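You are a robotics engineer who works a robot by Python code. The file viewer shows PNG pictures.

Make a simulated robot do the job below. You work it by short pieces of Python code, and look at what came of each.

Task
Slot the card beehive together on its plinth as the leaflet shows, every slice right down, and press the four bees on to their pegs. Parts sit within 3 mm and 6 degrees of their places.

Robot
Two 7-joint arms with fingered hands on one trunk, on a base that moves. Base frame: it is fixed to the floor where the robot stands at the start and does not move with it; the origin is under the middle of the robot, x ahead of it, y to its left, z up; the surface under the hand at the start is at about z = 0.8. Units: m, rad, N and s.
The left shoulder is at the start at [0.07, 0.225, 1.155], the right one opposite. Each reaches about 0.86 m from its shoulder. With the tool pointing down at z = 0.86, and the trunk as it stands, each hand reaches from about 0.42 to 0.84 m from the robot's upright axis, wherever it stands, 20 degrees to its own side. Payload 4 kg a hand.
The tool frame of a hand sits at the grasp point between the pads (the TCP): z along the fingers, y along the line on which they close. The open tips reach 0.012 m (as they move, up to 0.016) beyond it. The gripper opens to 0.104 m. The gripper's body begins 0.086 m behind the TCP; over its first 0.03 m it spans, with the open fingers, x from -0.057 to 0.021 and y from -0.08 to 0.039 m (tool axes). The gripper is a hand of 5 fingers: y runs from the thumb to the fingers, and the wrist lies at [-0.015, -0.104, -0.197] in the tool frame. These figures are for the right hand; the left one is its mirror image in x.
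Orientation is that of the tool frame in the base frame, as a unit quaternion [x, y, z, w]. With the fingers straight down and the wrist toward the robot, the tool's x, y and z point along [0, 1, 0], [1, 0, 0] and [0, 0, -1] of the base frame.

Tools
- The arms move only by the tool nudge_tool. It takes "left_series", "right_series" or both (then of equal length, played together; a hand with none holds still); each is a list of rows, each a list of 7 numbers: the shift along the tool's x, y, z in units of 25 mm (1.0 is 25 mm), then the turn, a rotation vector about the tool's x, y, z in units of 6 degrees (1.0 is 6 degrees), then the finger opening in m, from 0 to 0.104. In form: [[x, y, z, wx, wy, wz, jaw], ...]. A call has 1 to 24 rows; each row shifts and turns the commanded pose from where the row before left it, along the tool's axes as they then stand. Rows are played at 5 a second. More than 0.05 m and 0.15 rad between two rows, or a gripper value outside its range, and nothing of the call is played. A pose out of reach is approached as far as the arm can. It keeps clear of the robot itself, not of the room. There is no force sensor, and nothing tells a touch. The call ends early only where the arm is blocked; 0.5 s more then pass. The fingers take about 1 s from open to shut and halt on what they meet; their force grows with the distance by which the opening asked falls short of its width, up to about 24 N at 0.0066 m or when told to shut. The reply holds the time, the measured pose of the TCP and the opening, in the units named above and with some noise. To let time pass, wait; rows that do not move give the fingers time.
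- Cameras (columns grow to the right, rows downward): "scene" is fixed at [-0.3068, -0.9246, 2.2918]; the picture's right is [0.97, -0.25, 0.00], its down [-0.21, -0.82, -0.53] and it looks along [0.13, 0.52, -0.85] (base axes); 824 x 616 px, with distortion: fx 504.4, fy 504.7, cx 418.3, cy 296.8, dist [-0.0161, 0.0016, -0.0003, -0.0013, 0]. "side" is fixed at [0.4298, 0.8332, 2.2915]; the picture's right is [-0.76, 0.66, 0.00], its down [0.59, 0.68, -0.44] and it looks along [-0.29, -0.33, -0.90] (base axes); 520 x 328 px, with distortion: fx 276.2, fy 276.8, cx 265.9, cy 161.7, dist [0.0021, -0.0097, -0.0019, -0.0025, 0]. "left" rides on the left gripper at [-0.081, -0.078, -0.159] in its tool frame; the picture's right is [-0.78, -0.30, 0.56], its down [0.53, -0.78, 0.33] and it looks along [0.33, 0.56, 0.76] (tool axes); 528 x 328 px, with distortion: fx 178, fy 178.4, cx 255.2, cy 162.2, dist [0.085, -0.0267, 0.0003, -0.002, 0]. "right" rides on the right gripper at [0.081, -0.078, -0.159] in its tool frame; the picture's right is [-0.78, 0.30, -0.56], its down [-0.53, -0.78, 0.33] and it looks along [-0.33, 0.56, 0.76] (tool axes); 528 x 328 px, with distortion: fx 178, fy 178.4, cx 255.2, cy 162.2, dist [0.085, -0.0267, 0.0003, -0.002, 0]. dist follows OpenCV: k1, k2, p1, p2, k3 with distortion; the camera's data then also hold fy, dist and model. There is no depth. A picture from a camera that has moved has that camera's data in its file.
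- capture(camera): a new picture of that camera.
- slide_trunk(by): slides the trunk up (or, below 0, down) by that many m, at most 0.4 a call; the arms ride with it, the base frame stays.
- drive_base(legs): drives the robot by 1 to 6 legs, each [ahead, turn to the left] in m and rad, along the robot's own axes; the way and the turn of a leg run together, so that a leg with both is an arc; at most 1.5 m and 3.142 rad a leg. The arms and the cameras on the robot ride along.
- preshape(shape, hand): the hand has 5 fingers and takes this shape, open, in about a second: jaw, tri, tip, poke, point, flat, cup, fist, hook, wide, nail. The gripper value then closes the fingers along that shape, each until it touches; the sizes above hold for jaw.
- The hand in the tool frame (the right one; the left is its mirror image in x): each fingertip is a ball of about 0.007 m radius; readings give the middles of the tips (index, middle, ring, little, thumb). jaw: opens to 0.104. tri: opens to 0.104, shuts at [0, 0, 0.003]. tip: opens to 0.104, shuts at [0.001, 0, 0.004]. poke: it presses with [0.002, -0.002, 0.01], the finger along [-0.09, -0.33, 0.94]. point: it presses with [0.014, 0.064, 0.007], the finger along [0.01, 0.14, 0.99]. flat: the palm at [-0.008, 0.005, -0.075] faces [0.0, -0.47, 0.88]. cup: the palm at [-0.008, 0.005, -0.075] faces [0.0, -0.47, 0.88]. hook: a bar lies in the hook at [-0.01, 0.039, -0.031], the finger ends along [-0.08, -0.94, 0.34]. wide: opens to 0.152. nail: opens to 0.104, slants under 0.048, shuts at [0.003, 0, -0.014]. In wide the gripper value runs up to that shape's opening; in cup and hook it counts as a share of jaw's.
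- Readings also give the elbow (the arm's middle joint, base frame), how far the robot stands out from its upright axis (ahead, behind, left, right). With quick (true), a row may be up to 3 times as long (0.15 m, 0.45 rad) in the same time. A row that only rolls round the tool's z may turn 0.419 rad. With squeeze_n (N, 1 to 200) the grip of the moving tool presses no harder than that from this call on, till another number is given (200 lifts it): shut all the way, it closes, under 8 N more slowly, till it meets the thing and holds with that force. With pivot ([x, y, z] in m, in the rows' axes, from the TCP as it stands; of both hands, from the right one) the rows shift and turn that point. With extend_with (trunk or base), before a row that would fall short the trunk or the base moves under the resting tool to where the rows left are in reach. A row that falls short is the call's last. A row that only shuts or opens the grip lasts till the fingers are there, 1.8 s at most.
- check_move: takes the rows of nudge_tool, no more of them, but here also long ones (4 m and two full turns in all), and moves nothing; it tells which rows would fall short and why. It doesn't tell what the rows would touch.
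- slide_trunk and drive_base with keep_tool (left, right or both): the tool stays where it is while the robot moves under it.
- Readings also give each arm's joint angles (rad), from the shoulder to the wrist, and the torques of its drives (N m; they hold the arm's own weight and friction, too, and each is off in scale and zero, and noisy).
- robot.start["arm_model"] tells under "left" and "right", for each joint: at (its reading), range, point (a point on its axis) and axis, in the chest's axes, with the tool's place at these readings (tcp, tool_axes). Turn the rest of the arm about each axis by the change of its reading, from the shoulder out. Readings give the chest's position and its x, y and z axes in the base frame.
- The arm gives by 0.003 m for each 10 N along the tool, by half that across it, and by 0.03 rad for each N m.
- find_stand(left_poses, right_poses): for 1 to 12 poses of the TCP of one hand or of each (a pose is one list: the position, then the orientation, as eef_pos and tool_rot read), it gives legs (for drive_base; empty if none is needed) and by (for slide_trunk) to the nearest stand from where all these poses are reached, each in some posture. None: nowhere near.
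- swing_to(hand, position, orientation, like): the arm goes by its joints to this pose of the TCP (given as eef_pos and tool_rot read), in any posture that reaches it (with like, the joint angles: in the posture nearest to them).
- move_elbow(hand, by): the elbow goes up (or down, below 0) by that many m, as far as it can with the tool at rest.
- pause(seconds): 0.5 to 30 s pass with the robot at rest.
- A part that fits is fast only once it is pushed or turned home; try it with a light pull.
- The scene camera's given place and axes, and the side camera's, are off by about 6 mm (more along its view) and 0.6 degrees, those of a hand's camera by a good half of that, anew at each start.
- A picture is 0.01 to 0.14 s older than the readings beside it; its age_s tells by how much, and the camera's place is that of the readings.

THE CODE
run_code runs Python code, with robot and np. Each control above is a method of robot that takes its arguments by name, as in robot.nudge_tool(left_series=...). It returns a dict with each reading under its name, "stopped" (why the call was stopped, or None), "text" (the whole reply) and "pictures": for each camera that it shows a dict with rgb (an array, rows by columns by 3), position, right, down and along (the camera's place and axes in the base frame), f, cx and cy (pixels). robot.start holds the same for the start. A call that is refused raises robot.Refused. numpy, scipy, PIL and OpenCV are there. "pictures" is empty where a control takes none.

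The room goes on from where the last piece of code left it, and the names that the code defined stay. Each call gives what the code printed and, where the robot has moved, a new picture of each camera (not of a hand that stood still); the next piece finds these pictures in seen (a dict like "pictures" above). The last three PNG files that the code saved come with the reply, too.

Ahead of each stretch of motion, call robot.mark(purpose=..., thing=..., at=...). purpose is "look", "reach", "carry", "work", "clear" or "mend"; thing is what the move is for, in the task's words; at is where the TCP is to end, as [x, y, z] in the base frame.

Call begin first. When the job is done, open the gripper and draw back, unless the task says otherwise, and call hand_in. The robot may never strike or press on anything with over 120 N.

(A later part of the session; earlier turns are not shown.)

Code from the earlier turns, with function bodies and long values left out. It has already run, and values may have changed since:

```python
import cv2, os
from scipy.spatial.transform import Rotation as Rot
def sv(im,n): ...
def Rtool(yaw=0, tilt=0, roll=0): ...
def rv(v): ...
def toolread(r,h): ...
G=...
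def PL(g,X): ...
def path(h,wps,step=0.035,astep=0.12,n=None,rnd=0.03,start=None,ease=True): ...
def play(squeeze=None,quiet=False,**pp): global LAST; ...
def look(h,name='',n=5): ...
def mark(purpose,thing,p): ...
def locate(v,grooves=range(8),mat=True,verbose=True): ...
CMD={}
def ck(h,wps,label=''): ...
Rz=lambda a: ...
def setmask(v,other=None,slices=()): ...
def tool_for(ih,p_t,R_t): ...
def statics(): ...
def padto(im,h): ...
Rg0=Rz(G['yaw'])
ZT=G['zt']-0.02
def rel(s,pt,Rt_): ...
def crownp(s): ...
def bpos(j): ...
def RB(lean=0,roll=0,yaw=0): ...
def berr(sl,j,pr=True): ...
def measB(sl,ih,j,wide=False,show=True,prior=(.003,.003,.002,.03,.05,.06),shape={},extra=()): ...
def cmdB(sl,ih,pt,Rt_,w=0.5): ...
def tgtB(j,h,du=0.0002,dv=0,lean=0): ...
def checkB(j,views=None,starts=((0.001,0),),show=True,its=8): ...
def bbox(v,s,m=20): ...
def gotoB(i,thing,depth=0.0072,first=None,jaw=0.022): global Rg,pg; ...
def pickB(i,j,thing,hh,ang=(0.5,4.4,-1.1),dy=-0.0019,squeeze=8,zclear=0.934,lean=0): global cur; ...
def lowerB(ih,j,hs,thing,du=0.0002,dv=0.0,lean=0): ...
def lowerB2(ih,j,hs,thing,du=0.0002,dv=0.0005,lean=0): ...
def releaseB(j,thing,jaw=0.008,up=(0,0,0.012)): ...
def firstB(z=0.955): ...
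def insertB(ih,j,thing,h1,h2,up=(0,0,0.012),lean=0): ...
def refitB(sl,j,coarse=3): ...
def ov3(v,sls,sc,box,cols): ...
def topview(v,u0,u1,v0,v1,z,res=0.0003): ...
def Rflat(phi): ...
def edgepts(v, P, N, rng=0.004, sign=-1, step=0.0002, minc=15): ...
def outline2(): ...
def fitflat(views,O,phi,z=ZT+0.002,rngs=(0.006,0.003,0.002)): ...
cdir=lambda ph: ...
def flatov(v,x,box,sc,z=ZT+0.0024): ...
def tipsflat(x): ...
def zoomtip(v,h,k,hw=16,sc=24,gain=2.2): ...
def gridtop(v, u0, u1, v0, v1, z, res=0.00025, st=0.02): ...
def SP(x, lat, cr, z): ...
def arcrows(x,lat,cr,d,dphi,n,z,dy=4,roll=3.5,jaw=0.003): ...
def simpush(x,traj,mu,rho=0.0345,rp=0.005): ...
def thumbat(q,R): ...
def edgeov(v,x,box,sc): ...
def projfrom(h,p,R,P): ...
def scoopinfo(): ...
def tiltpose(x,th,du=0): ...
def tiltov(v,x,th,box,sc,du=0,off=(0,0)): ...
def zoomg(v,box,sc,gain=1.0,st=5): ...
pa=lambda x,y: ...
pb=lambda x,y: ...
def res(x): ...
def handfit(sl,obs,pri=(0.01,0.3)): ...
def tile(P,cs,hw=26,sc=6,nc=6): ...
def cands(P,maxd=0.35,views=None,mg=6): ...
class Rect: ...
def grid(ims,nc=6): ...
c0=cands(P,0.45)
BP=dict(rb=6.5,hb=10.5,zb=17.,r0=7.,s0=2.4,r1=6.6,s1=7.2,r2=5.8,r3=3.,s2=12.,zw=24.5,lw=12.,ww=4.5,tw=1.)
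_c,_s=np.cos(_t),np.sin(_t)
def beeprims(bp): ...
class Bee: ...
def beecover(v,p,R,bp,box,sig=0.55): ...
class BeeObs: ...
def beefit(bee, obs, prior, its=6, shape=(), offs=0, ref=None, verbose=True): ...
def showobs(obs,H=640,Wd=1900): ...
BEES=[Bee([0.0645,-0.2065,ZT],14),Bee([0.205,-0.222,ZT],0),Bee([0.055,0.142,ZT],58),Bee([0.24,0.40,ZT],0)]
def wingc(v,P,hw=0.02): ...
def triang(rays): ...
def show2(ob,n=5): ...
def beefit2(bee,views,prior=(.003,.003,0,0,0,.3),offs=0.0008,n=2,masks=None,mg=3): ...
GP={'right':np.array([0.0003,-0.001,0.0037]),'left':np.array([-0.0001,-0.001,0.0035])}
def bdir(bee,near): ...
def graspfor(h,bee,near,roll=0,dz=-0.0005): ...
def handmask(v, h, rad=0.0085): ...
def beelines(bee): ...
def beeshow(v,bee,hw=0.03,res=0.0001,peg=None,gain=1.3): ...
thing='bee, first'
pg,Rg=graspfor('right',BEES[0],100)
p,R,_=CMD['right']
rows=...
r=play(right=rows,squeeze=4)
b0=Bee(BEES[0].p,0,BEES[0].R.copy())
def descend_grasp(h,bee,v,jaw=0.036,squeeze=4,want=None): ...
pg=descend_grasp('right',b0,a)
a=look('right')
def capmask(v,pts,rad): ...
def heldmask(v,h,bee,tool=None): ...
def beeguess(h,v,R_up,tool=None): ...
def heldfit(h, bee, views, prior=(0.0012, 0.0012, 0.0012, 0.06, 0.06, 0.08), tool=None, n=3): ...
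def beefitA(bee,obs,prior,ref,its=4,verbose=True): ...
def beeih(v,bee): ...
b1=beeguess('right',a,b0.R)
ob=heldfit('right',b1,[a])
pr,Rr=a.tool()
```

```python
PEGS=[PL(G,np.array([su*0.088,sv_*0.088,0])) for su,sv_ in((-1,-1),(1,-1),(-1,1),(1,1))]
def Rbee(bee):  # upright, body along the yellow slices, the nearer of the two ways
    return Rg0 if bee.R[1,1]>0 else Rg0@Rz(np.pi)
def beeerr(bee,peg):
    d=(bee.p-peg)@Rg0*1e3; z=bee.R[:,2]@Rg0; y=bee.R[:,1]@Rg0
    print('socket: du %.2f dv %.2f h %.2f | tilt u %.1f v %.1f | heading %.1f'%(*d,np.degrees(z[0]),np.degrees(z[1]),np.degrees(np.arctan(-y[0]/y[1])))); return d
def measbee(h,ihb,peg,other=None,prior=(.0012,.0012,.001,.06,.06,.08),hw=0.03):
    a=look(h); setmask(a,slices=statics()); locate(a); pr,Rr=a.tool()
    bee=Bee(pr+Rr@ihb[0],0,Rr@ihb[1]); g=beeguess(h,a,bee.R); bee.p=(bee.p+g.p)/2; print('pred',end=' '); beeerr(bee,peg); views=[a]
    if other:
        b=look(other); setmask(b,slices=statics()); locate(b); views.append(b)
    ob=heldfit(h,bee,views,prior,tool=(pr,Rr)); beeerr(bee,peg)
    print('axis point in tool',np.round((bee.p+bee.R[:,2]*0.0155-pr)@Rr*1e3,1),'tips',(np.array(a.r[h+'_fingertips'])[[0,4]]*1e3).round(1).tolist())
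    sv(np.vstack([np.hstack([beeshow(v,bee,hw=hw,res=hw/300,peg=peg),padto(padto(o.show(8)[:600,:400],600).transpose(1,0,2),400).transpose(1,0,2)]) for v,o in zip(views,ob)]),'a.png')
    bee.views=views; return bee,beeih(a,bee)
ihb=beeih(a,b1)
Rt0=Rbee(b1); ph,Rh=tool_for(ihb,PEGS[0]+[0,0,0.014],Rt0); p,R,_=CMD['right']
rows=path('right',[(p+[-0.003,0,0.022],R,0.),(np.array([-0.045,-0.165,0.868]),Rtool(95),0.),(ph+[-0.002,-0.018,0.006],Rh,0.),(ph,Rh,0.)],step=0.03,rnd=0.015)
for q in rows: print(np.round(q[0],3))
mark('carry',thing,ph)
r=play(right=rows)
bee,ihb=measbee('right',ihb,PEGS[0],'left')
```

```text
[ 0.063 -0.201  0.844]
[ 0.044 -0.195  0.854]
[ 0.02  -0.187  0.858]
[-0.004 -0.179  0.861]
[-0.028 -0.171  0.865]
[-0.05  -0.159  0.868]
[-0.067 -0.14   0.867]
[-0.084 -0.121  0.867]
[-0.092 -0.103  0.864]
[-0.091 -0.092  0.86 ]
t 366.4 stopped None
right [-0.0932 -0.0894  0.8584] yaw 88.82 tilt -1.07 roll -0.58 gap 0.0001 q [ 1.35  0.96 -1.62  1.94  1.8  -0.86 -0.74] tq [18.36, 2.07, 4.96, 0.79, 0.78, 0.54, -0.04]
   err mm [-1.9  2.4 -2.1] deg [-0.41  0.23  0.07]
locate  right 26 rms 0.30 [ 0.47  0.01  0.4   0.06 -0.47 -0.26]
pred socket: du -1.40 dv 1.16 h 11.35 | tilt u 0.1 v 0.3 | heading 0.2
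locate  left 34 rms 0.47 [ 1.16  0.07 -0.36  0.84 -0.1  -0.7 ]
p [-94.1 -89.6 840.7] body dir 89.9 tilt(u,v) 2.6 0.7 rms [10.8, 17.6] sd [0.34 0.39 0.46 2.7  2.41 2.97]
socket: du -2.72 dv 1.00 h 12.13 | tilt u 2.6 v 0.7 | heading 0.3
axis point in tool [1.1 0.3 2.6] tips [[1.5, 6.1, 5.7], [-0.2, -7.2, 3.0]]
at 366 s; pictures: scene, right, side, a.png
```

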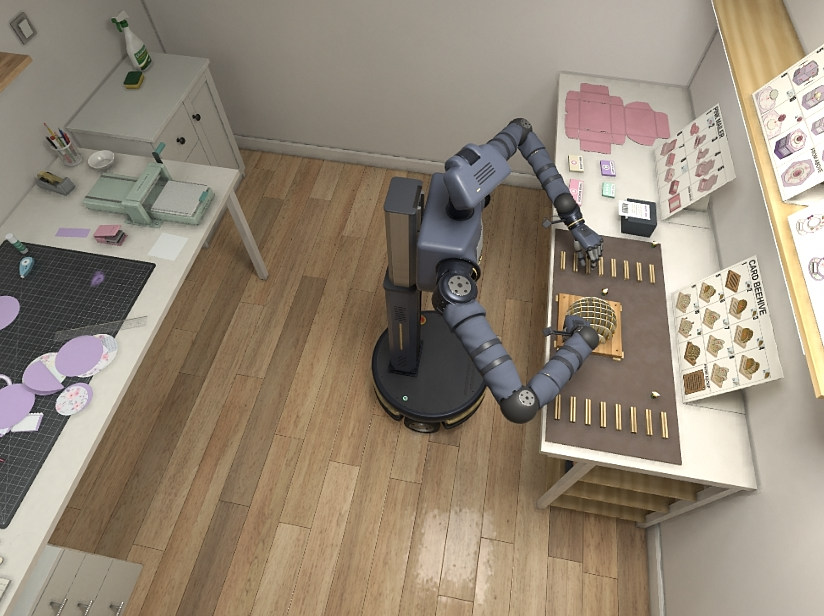

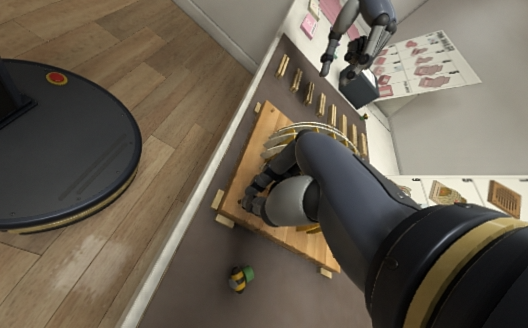

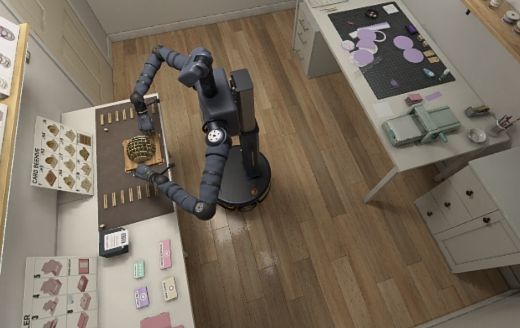

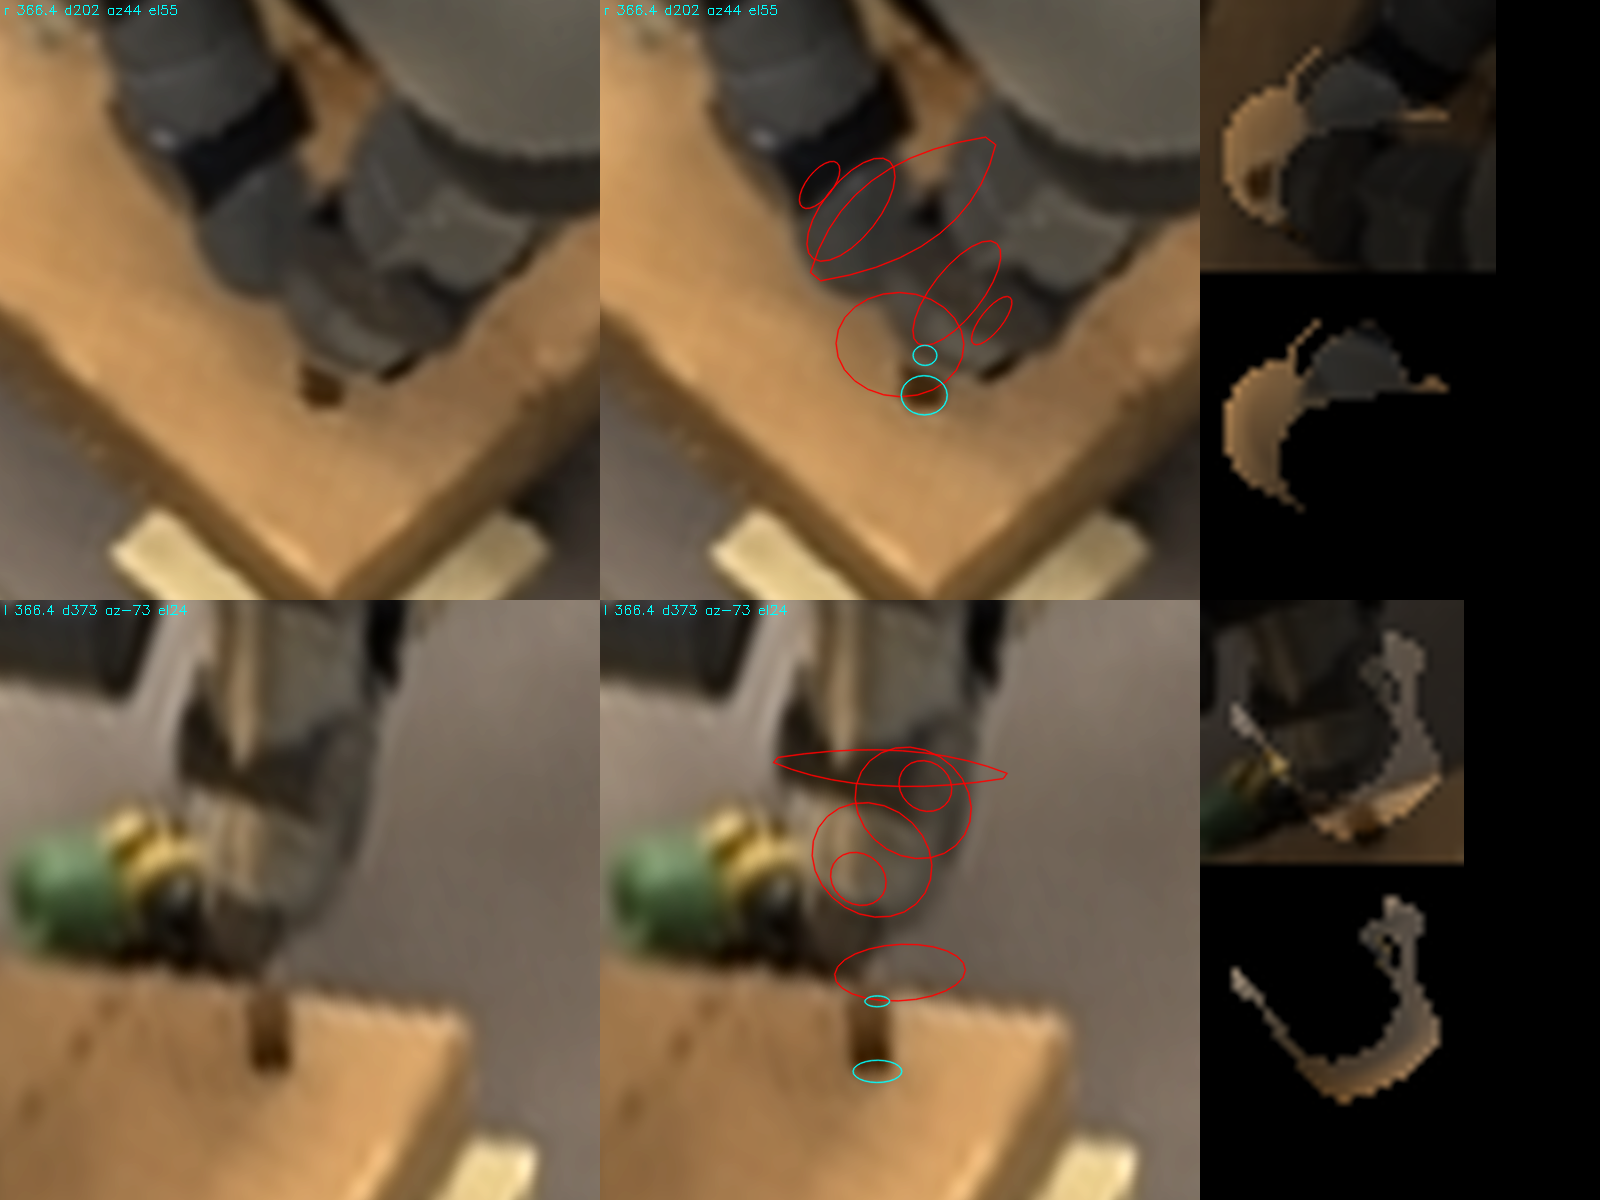

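```python
a,b=bee.views
Pa=a.plane(np.array([[241.,278.]]),ZT+0.007)[0]; print(Pa)
sv(np.hstack([Rect(a,Pa,0.025,0.00006,1.5).im,Rect(b,Pa,0.025,0.00006,1.3).im]),'a.png')
vD=robot.capture(camera='side')['pictures']['side']['rgb']; vS3=robot.capture(camera='scene')['pictures']['scene']['rgb']
sv(np.hstack([cv2.resize(vD[100:160,120:180],None,fx=12,fy=12,interpolation=cv2.INTER_LANCZOS4),cv2.resize(vS3[335:395,545:605],None,fx=12,fy=12,interpolation=cv2.INTER_LANCZOS4)]),'b.png')
```

```text
[-0.0524 -0.1589  0.8156]
at 366 s; pictures: a.png, b.png
```

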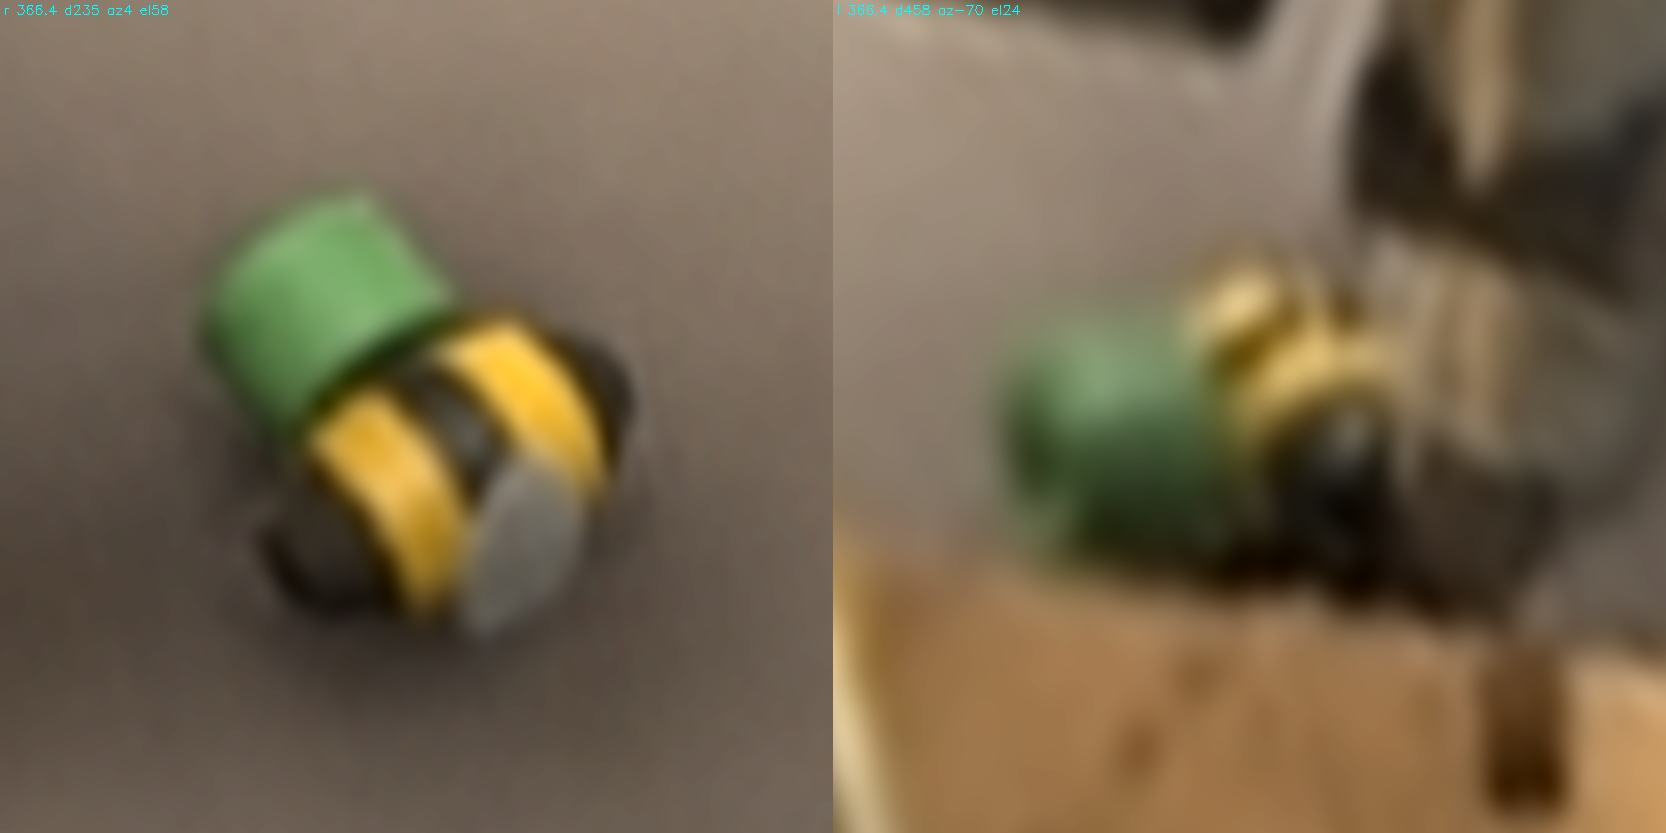

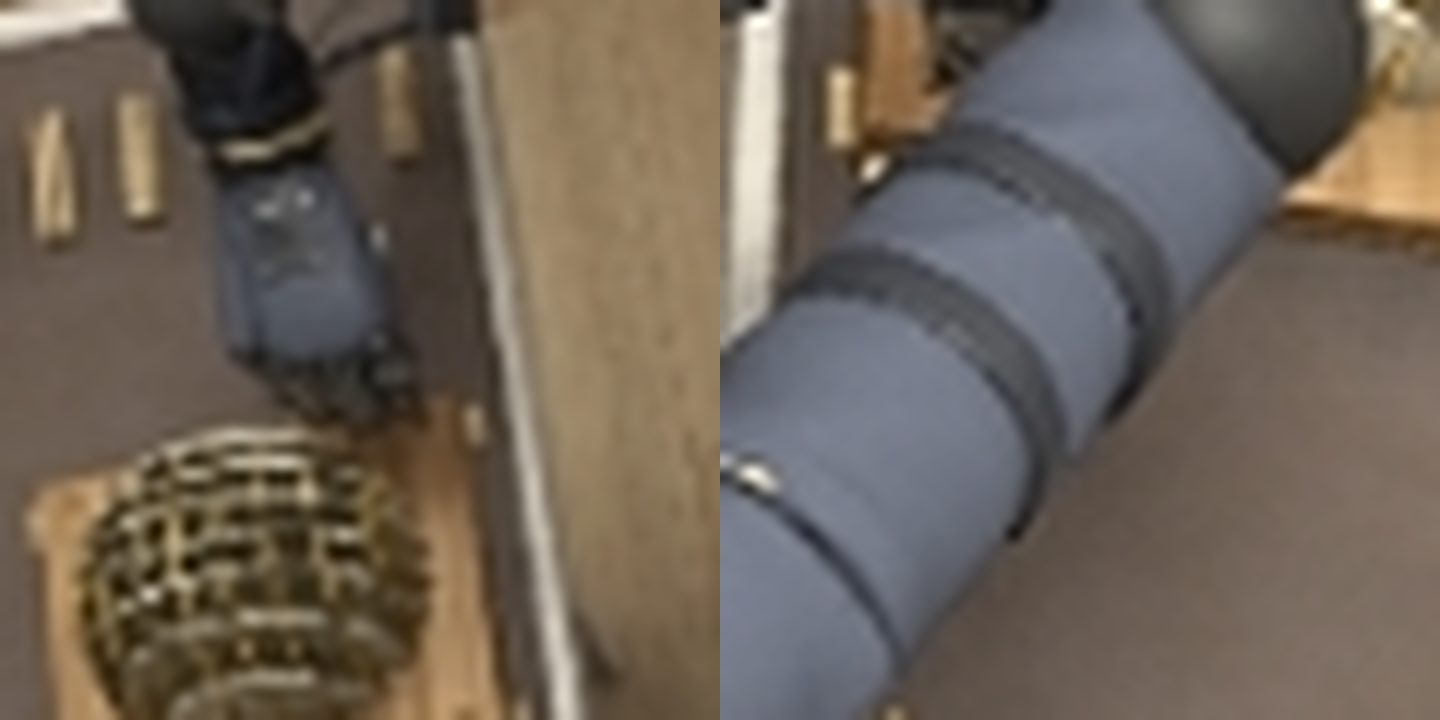

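```python
def lying(c,az,pitch):
    z=cdir(az)*np.cos(np.radians(pitch))+np.array([0,0,np.sin(np.radians(pitch))]); y=cdir(az+90); R=np.c_[np.cross(y,z),y,z]
    return Bee(np.array(c)-z*BP['zb']*1e-3,0,R)
rc=Rect(a,Pa,0.025,0.00006)
def onz(rc,x,y,z):
    q=rc.P0+((x-rc.n/2+0.5)*rc.r-(y-rc.n/2+0.5)*rc.u)*rc.res; d=q-rc.c; return rc.c+d*(z-rc.c[2])/d[2]
res_=[]
for pit,hz in((0,0.0067),(13,0.0098)):
    c=onz(rc,447,478,ZT+hz); fb=lying(c,-142,pit); ref=(fb.p.copy(),fb.R.copy())
    for k in range(3):
        o=BeeObs(a,fb); o.pri=np.array([[90,78,68],[60,100,52],[35,32,30],[185,140,35],[80,80,76.]])
        beefitA(fb,[o],(.002,.002,.0003,.2,.2,.2),ref,verbose=k==2)
    print('pitch %.1f'%np.degrees(np.arcsin(fb.R[2,2])),'az %.1f'%np.degrees(np.arctan2(fb.R[1,2],fb.R[0,2])),'body axis slope %.1f'%np.degrees(np.arcsin(fb.R[2,1])),'axis pt',np.round((fb.p+fb.R[:,2]*0.0155-[0,0,ZT])*1e3,1))
    res_.append(np.hstack([beeshow(a,fb,hw=0.02,res=0.02/300)[:,600:],beeshow(b,fb,hw=0.02,res=0.02/300)[:,600:],padto(o.show(8)[:600],600)[:,:300]]))
    if pit==0: fb0=fb
    else: fb1=fb
w_=min(r_.shape[1] for r_ in res_); sv(np.vstack([r_[:,:w_] for r_ in res_]),'a.png')
```

```text
p [ -44.4 -151.3  814.9] body dir -49.8 tilt(u,v) -43.7 -37.0 rms [9.1] sd [0.24 0.14 0.28 1.46 1.51 1.01]
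pitch 1.3 az -139.8 body axis slope -0.2 axis pt [ -56.3 -161.4    6.7]
p [ -46.4 -151.3  817.7] body dir -49.4 tilt(u,v) -43.4 -37.3 rms [9.3] sd [0.24 0.14 0.29 1.44 1.47 1.04]
pitch 2.0 az -139.4 body axis slope -1.4 axis pt [ -58.2 -161.4    9.6]
at 366 s; pictures: a.png
```

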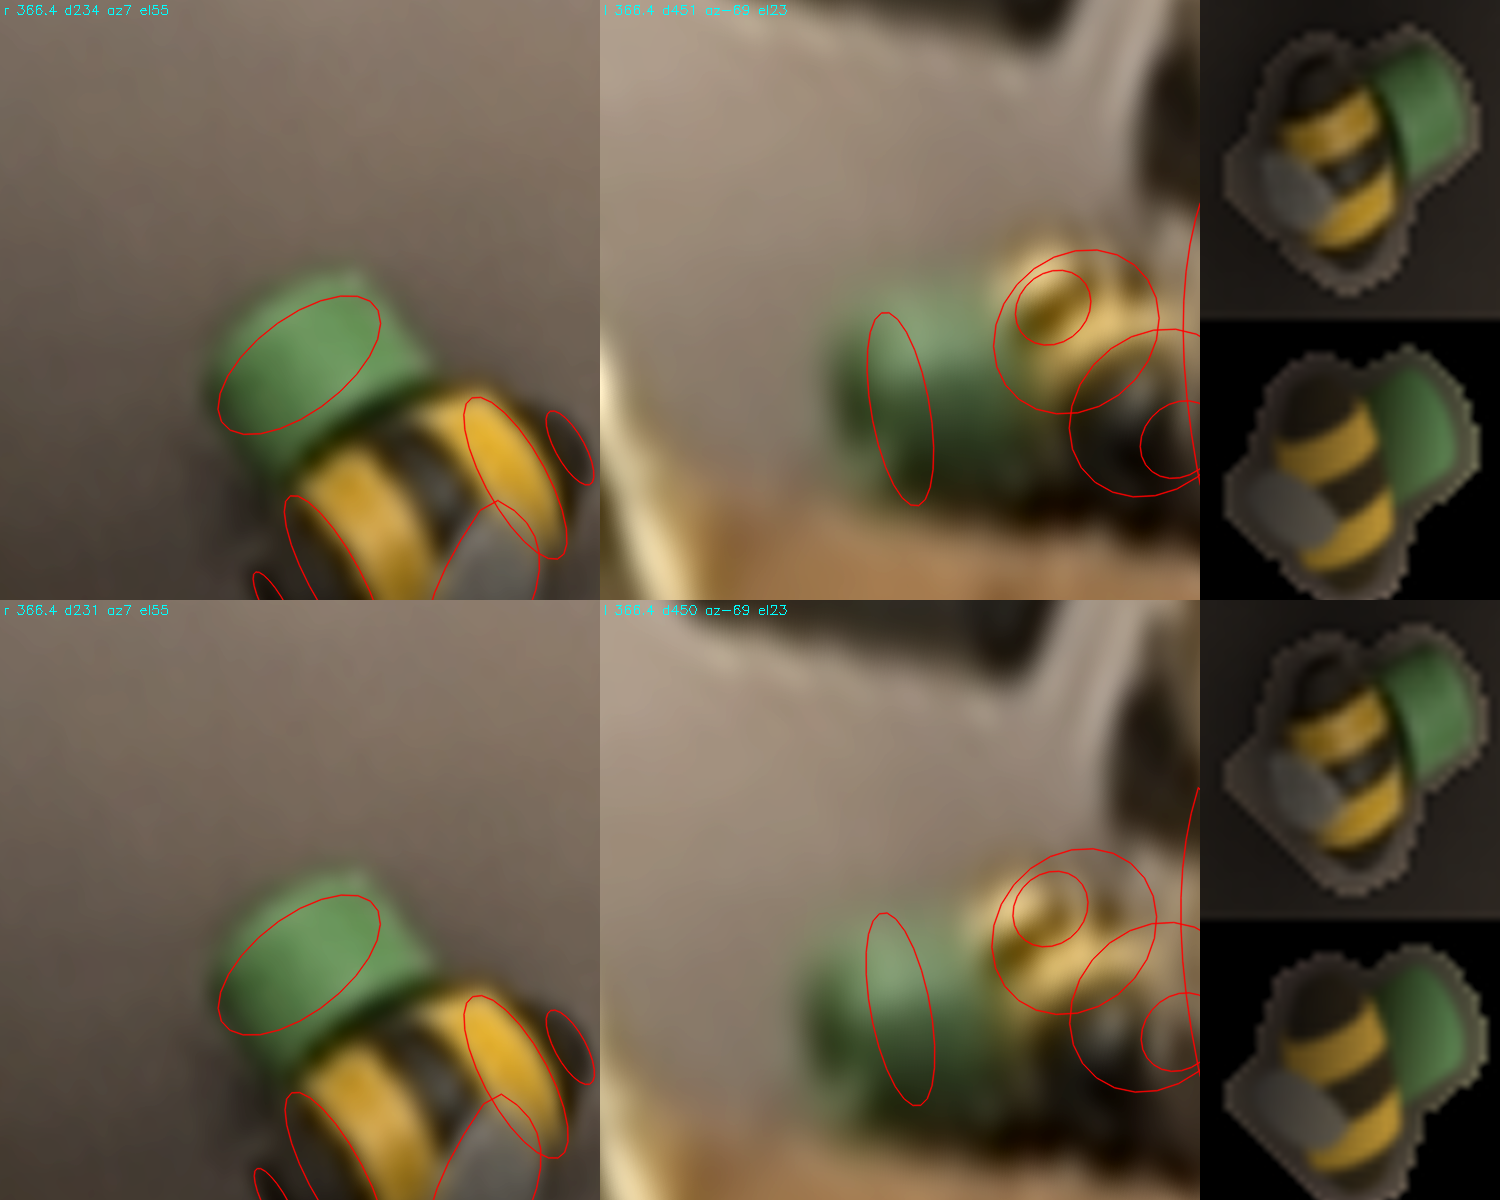

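```python
fb=Bee(fb0.p,0,fb0.R.copy()); LPRI=np.array([[90,78,68],[60,100,52],[35,32,30],[185,140,35],[80,80,76.]])
for zb in (15.5,16.3,17.,17.7):
    BP.update(zb=zb,zw=zb+6.8,hb=zb-6); fb=lying(fb0.p+fb0.R[:,2]*0.0155,-139.8,1); ref=(fb.p.copy(),fb.R.copy())
    for k in range(2):
        o=BeeObs(a,fb,mg=4); o.pri=LPRI; beefitA(fb,[o],(.002,.002,.0003,.1,.1,.1),ref,verbose=False)
    print(zb,'lying rms %.2f'%np.sqrt((o.e**2).mean()),'pitch %.1f'%np.degrees(np.arcsin(fb.R[2,2])),end=' | ')
    ub=Bee([0.0668,-0.202,ZT-(zb-15.5)*1e-3],14.8); vv=[c0[i][1] for i in (3,8,10,12,14,9,11,15,21)]
    for k in range(2):
        ob=[BeeObs(v,ub,mg=4) for v in vv]; beefit(ub,ob,(.003,.003,.003,0,0,.3),its=4,offs=0.0005,verbose=False)
    print('upright rms %.2f'%np.sqrt(np.mean([(o.e**2).mean() for o in ob])),ub.info())
```

```text
15.5 lying rms 8.55 pitch 0.9 | upright rms 12.53 p [  66.9 -202.   809.3] body dir -75.1 tilt(u,v) 0.0 0.0
16.3 lying rms 8.43 pitch 1.5 | upright rms 12.35 p [  67.2 -202.1  808.1] body dir -75.1 tilt(u,v) 0.0 0.0
17.0 lying rms 8.39 pitch 2.0 | upright rms 12.28 p [  67.3 -201.9  807. ] body dir -75.1 tilt(u,v) 0.0 0.0
17.7 lying rms 8.52 pitch 2.4 | upright rms 12.33 p [  67.5 -201.8  806.2] body dir -75.1 tilt(u,v) 0.0 0.0
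at 366 s; pictures: none, as the robot has not moved
```

```python
BP.update(zb=16.5,zw=23.3,hb=10.5); ZM=0.8080
def handpts(h,shape,gap):
    g=gap/2+0.007; P=[]
    def cap(q0,q1,r0,r1,nm,n=4):
        for s in np.linspace(0,1,n): P.append((np.array(q0)*(1-s)+np.array(q1)*s,r0*(1-s)+r1*s,nm))
    fx=[(0.0005,0.008)] if shape=='tip' else [(0.008,0.009),(-0.008,-0.009)]
    for xt,xm in fx:
        T=np.array([xt,g,0.004]); D=T+[0,0.008,-0.017]; Pp=np.array([(xt+xm)/2,g*0.75+0.026,-0.036]); M=[xm,0.03,-0.086]
        P.append((T,0.007,'tip')); cap(D,Pp,0.008,0.009,'finger'); cap(Pp,M,0.009,0.011,'finger')
    T=np.array([0,-g-0.001,0.003]); I=T+[0,-0.003,-0.02]; M=np.array([0,-g*0.7-0.016,-0.048])
    P.append((T,0.007,'tip')); cap(I,M,0.009,0.012,'thumb'); cap(M,[0,-0.035,-0.10],0.015,0.022,'thumb')
    for x,y,z in ([(-0.009,0.028,-0.040)] if shape=='tip' else [])+[(-0.028,0.026,-0.043),(-0.045,0.020,-0.050)]:
        cap([x,y,z],[x,0.003,z+0.002],0.009,0.008,'curled'); cap([x,y,z],[x,0.028,-0.088],0.009,0.011,'curled'); cap([x,0.003,z+0.002],[x+0.005,-0.007,z-0.012],0.008,0.007,'curled',2)
    for x in(-0.046,-0.017,0.012):
        for y,z in((0.027,-0.095),(-0.02,-0.10),(-0.065,-0.118),(0,-0.135)): P.append((np.array([x,y,z]),0.012,'palm'))
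    P.append((np.array([-0.015,-0.104,-0.197]),0.048,'wrist')); P.append((np.array([-0.015,-0.06,-0.15]),0.042,'wrist')); P.append((np.array([0.081,-0.078,-0.159]),0.028,'camera'))
    Q=np.array([p for p,_,_ in P]); 
    if h=='left': Q[:,0]*=-1
    return Q,np.array([r for _,r,_ in P]),[n for _,_,n in P]
def sdbox(Q,lo,hi):
    d=np.maximum(np.array(lo)-Q,Q-np.array(hi)); return np.linalg.norm(np.maximum(d,0),axis=1)+np.minimum(d.max(1),0)
_th=np.linspace(0,np.pi/2,90); DOME=np.c_[0.0855*np.cos(_th)**(2/2.31),0.0888*np.sin(_th)**(2/2.3)]
def envd(Q,bees=()):
    o={}; o['mat']=sdbox(Q,[-0.139,-0.43,0.77],[0.6,1.2,ZT]); o['plinth']=sdbox(Q,[-0.108,-0.109,0.8],[0.103,0.102,0.8286])
    rz=np.c_[np.hypot(Q[:,0]-G['cu'],Q[:,1]-G['cv']),np.maximum(Q[:,2]-0.8286,0)]; d=np.linalg.norm(rz[:,None]-DOME[None],axis=2).min(1)
    ins=(rz[:,0]/0.0855)**2.31+(rz[:,1]/0.0888)**2.3<1; o['dome']=np.hypot(np.where(ins,-d,d),np.minimum(Q[:,2]-0.8286,0))*np.where(ins,-1,1)
    o['rackR']=sdbox(Q,[-0.108,-0.355,0.8],[0.23,-0.273,ZT+0.012]); o['rackL']=sdbox(Q,[-0.108,0.216,0.8],[0.23,0.297,ZT+0.012])
    o['printer']=sdbox(Q,[0.085,0.44,0.8],[0.23,0.56,0.905]); o['leaflet']=np.where((Q[:,1]>-0.27)&(Q[:,1]<0.23),(0.29+(Q[:,2]-0.8)*0.6-Q[:,0])*0.85,1)
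    for i,b in enumerate(bees): o['bee%d'%i]=np.linalg.norm(Q-(b+[0,0,0.014]),axis=1)-0.014
    return o
def clear(h,shape,rows,bees=(),lim=0.012,skiptip=('mat',)):
    best={}
    for i,(p,R,j) in enumerate(rows):
        Q,rad,nm=handpts(h,shape,j if j>0 else 0.02); E=envd(p+Q@R.T,bees)
        for k,d in E.items():
            d=d-rad
            for q in range(len(d)):
                if nm[q]=='tip' and k in skiptip: continue
                if d[q]<lim and d[q]<best.get((k,nm[q]),(9,))[0]: best[(k,nm[q])]=(d[q],i)
    print('clearance mm:',{k:(round(float(v[0])*1e3,1),v[1]) for k,v in best.items()} or 'all > %d'%(lim*1e3))
fb=lying([-0.0556,-0.1614,ZM+0.0067],-139.8,0)
def rightrows(c0_,yaw0,r0,c1,yaw1,n=12,lift0=0.0012):
    out=[]
    for k in range(1,n+1):
        s=k/n; th=np.radians(90*s); hgt=min(0.0165*np.sin(th)+0.0066*np.cos(th),0.0178 if s<0.8 else 1)+0.003*min(1,k/2)+0.001
        e=s*s*(3-2*s); c=np.r_[c0_[:2]+(c1[:2]-c0_[:2])*e,ZM+hgt]
        R=Rtool(yaw0+(yaw1-yaw0)*e,0,r0+np.sign(-r0)*90*s); out.append((c-R@GP['right'],R,0.0))
    return out
cax=fb.p+fb.R[:,2]*0.0165
for r0 in (-45,45):
    R=Rtool(130.2,0,r0); print(r0,'wrist side',np.round(-R[:,2],2),'x',np.round(R[:,0],2))
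```

```text
-45 wrist side [-0.54 -0.46  0.71] x [-0.54 -0.46 -0.71]
45 wrist side [0.54 0.46 0.71] x [-0.54 -0.46  0.71]
at 366 s; pictures: none, as the robot has not moved
```

```python
p,R,_=CMD['right']
def approach(r0,hov=0.02):
    Rg=Rtool(130.2,0,r0); pg=np.r_[cax[:2],ZT+0.0085]-Rg@GP['right']
    return pg,Rg,[(p+[0,-0.008,0.008],R,0.012),(pg+[-0.012,0.015,0.045],Rtool(115,0,r0*0.6),0.036),(pg+[0,0,hov],Rg,0.04)]
for r0,c1,y1 in ((-45,(-0.05,-0.21),110),(-50,(-0.05,-0.20),110),(-50,(-0.05,-0.19),95),(-55,(-0.05,-0.19),100),(-45,(-0.055,-0.19),90)):
    pg,Rg,w=approach(r0); r1=path('right',w,rnd=0.01)
    r2=[(pg,Rg,0.04),(pg,Rg,0.0)]; r3=rightrows(cax,130.2,r0,np.array(c1),y1)
    print(r0,c1,y1,len(r1)); clear('right','tip',r1+r2+r3)
    ck('right',[q[:2] for q in r1[::2]+r2[:1]+r3])
```

```text
-45 (-0.05, -0.21) 110 12
clearance mm: all > 12
 | every row is in reach
-50 (-0.05, -0.2) 110 13
clearance mm: {('mat', 'finger'): (11.1, 13)}
 | every row is in reach
-50 (-0.05, -0.19) 95 13
clearance mm: {('mat', 'finger'): (11.1, 13)}
 | every row is in reach
-55 (-0.05, -0.19) 100 13
clearance mm: {('mat', 'finger'): (9.9, 13), ('mat', 'thumb'): (11.6, 13), ('mat', 'camera'): (7.9, 13)}
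 | every row is in reach
-45 (-0.055, -0.19) 90 12
clearance mm: all > 12
 | every row is in reach
at 366 s; pictures: scene, side
```

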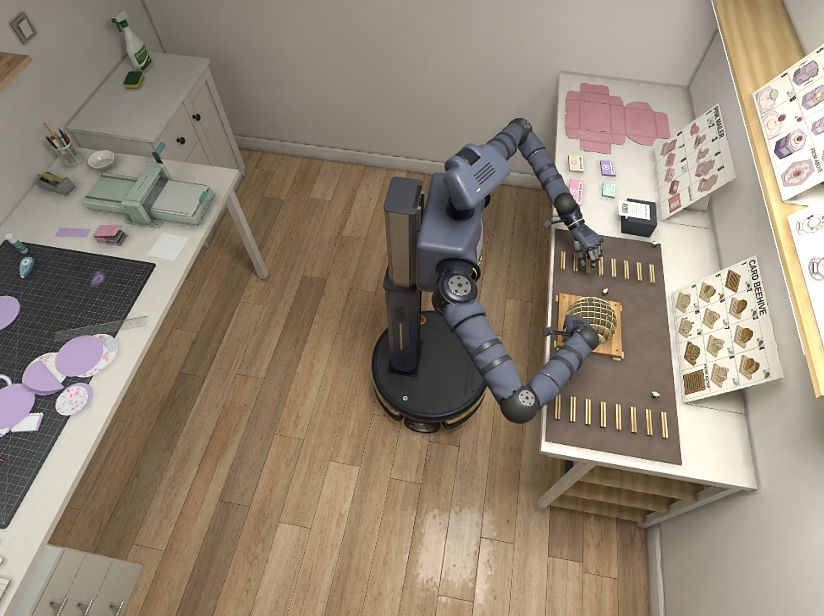

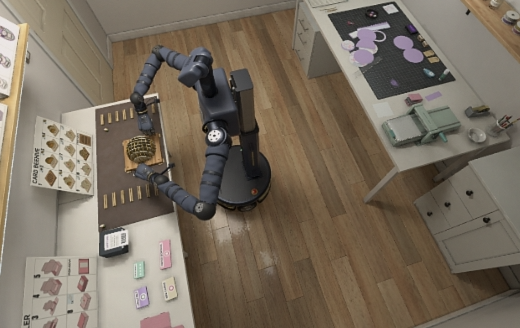

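```python
pg,Rg,w=approach(-48,hov=0.013); rows=path('right',w,rnd=0.01)
mark('mend',thing,pg)
r=play(right=rows,squeeze=20); print(np.array(r['right_fingertips'])[[0,4]].tolist())
a=look('right'); b=look('left')
for v in(a,b): setmask(v,slices=statics()); locate(v)
def rollshow(v,bee,h,hw=0.03,gain=1.6):
    P=bee.p+bee.R[:,2]*0.012; r0=Rect(v,P,hw,hw/400,gain); r1=Rect(v,P,hw,hw/400,gain)
    for q in beelines(bee): r1.line(q,closed=True)
    p,R=v.tool() if v.h==h else toolread(v.r,h)
    for t in np.array(v.r[h+'_fingertips'])[[0,4] if v.r[h+'_shape']!='tri' else [0,1,4]]:
        r1.line(p+R@t+0.007*(_c[:,None]*r1.r+_s[:,None]*r1.u),(0,255,0),True)
    return np.hstack([r0.im,r1.im])
sv(rollshow(a,fb,'right'),'a.png'); sv(rollshow(b,fb,'right',gain=1.3),'b.png')
```

```text
t 369.3 stopped None
right [-0.0584 -0.1612  0.8327] yaw 130.38 tilt 0.25 roll -48.02 gap 0.04 q [ 0.95  1.18 -1.36  1.78  2.34 -0.82 -2.54] tq [14.97, 5.85, 4.57, 1.86, 1.05, 0.07, 0.09]
   err mm [-0.2  1.1 -0.1] deg [-0.18 -0.17  0.18]
[[0.0003, 0.0261, 0.0045], [-0.0004, -0.0267, 0.0033]]
locate  right 29 rms 0.71 [ 0.16 -0.   -0.96 -0.93  1.61 -0.08]
locate  left 37 rms 0.47 [ 1.2   0.2  -0.4   0.83 -0.44 -0.75]
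at 369 s; pictures: scene, right, side, a.png, b.png
```

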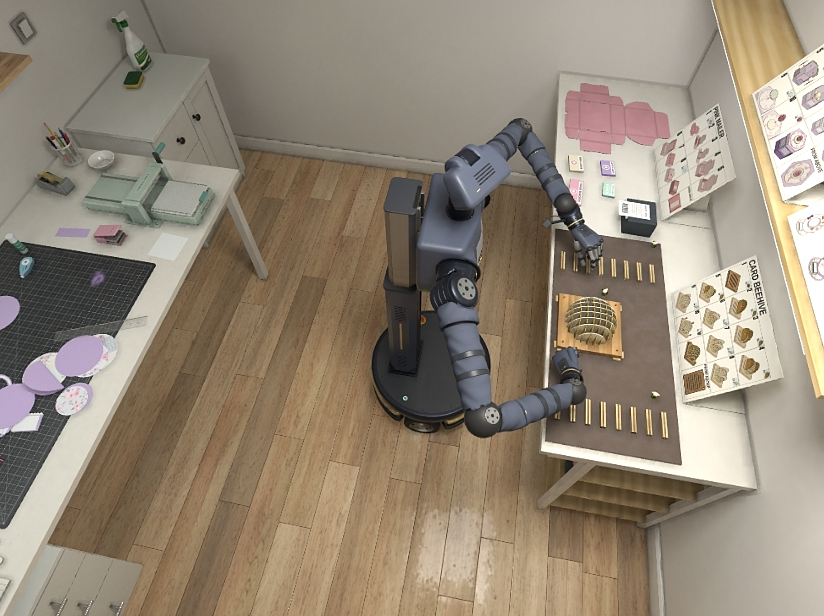

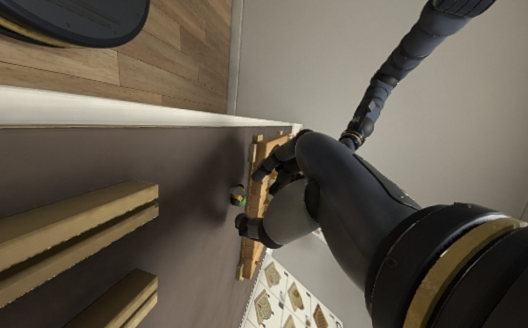

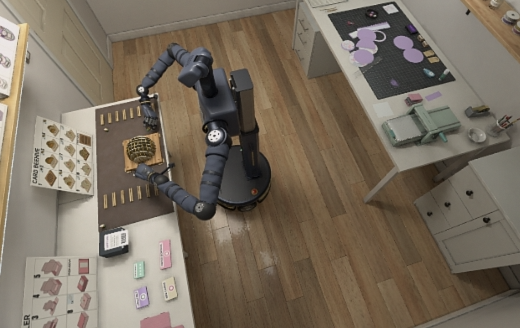

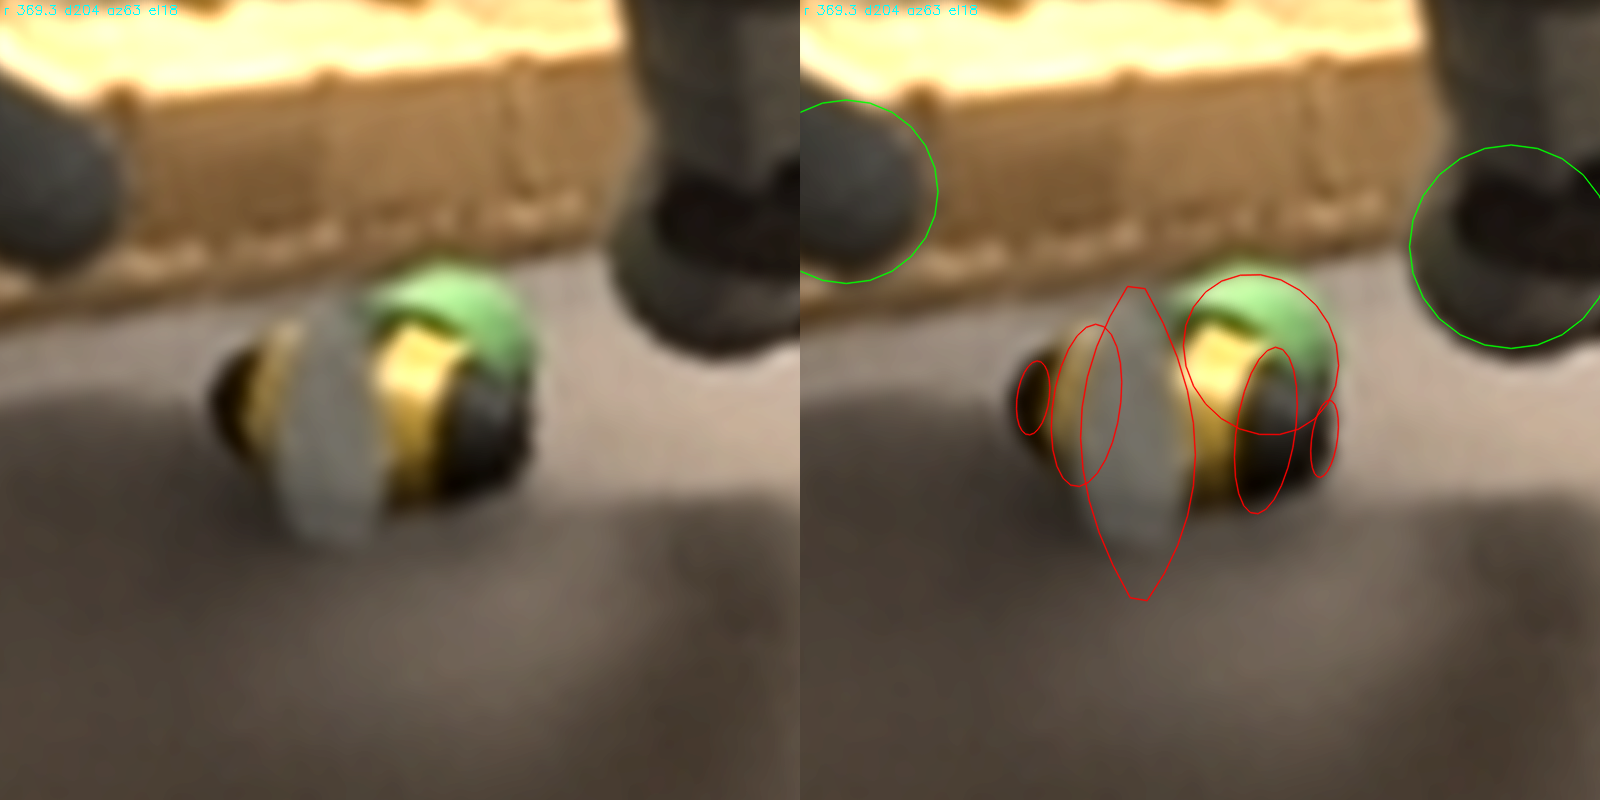

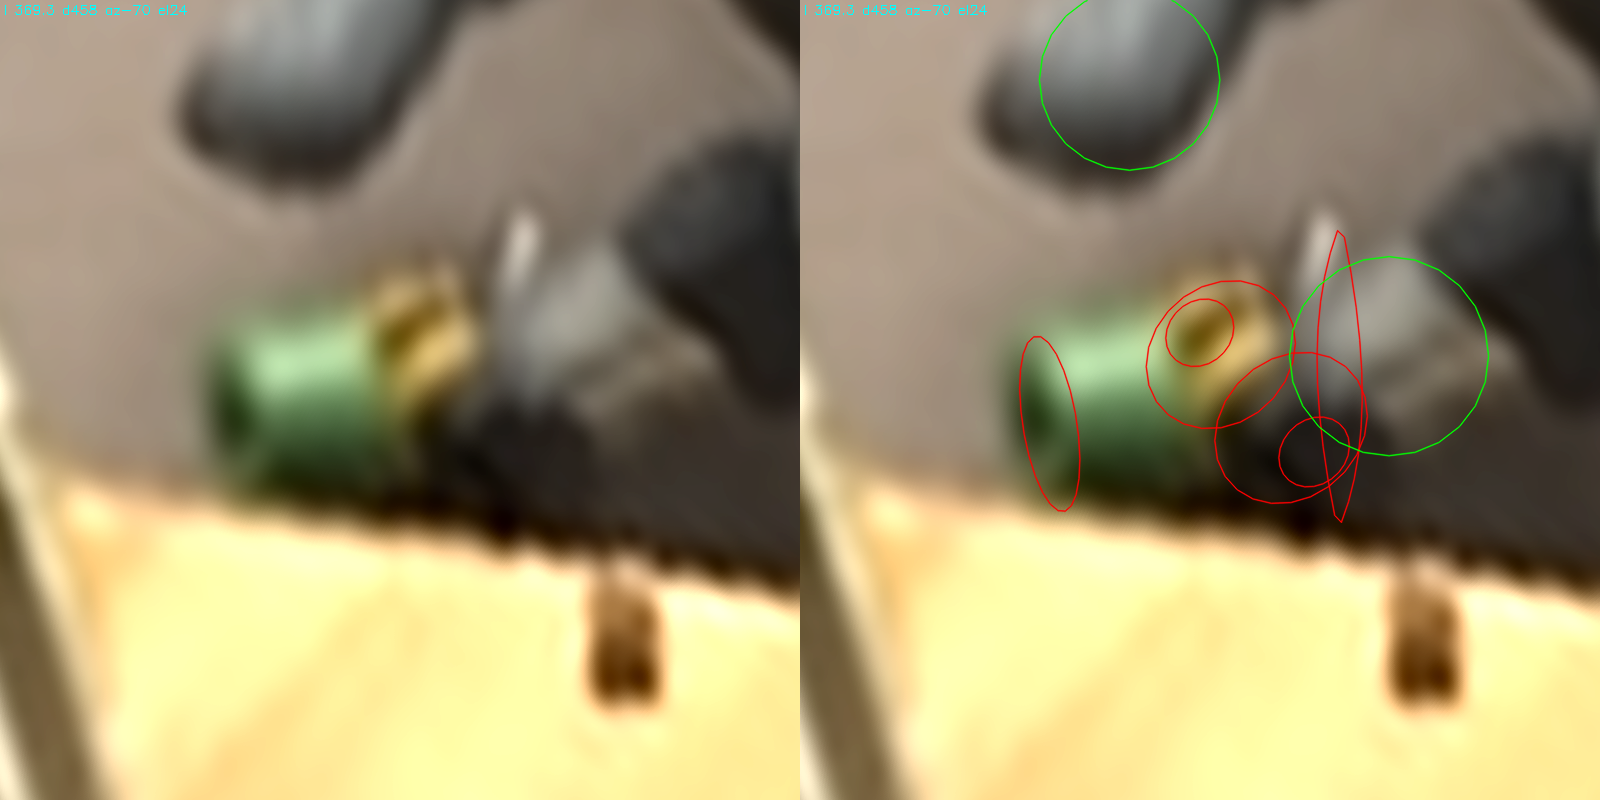

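```python
import inspect
a=look('right'); b=look('left')
sv(np.vstack([rollshow(a,fb,'right'),rollshow(b,fb,'right')]),'a.png')
import cv2
sv(cv2.resize(a.rgb,None,fx=2,fy=2,interpolation=cv2.INTER_CUBIC),'b.png')
r=robot.capture(camera='scene'); sv(cv2.resize(r['pictures']['scene']['rgb'],None,fx=1.5,fy=1.5,interpolation=cv2.INTER_CUBIC),'c.png')
print(GP, a.tool(), np.array(a.r['right_fingertips']))
print(a.r['text'])
```

```text
{'right': array([ 0.0003, -0.001 ,  0.0037]), 'left': array([-0.0001, -0.001 ,  0.0035])} (array([-0.0582, -0.1608,  0.8329]), array([[-0.5082, -0.6479,  0.5674],
       [-0.435 ,  0.7617,  0.4802],
       [-0.7433, -0.0028, -0.6689]])) [[ 0.0003  0.0261  0.0045]
 [-0.0092 -0.0039 -0.047 ]
 [-0.0247 -0.007  -0.0549]
 [-0.0365 -0.0087 -0.0619]
 [-0.0004 -0.0267  0.0033]]
time_s: 369.3
left_eef_pos: [0.5168, -0.075, 0.9055]
left_tool_rot: [0.956, 0.137, 0.035, 0.255]
left_finger_gap: 0.0315
left_shape: tip
left_fingertips: [[-0.0002, 0.022, 0.0037], [0.0089, -0.0031, -0.0481], [0.0254, -0.0061, -0.0549], [0.0359, -0.0081, -0.0622], [0.0002, -0.0237, 0.0029]]
left_joint angles: [1.307, 1.192, -1.709, 2.094, -2.374, 0.148, -2.595]
left_joint torques: [10.14, 2.3, 7.07, 3.43, -0.11, -1.18, -0.07]
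left_elbow: [0.3993, 0.3962, 1.1161]
right_eef_pos: [0.3531, -0.3755, 0.8327]
right_tool_rot: [-0.131, 0.904, 0.056, 0.403]
right_finger_gap: 0.04
right_shape: tip
right_fingertips: [[0.0003, 0.0261, 0.0045], [-0.0092, -0.0039, -0.047], [-0.0247, -0.007, -0.0549], [-0.0365, -0.0087, -0.0619], [-0.0004, -0.0267, 0.0033]]
right_joint angles: [0.951, 1.183, -1.363, 1.784, 2.34, -0.82, -2.545]
right_joint torques: [14.97, 5.85, 4.57, 1.86, 1.05, 0.07, 0.09]
right_elbow: [-0.0391, -0.5553, 1.0765]
right joints allow a turn about the tool's z of: [2.967, -3.142]
trunk travel left (down, up): [-0.65, 0.29]
robot x, y, heading: [0.0029, -0.0032, -0.418]
stands out: [0.545, 0.27, 0.594, 0.593]
chest position: [0.0001, 0.0004, 1.1547]
chest axes: [[0.9143, -0.405, -0.0002], [0.405, 0.9143, 0.0], [0.0002, -0.0001, 1.0]]
at 369 s; pictures: a.png, b.png, c.png
```

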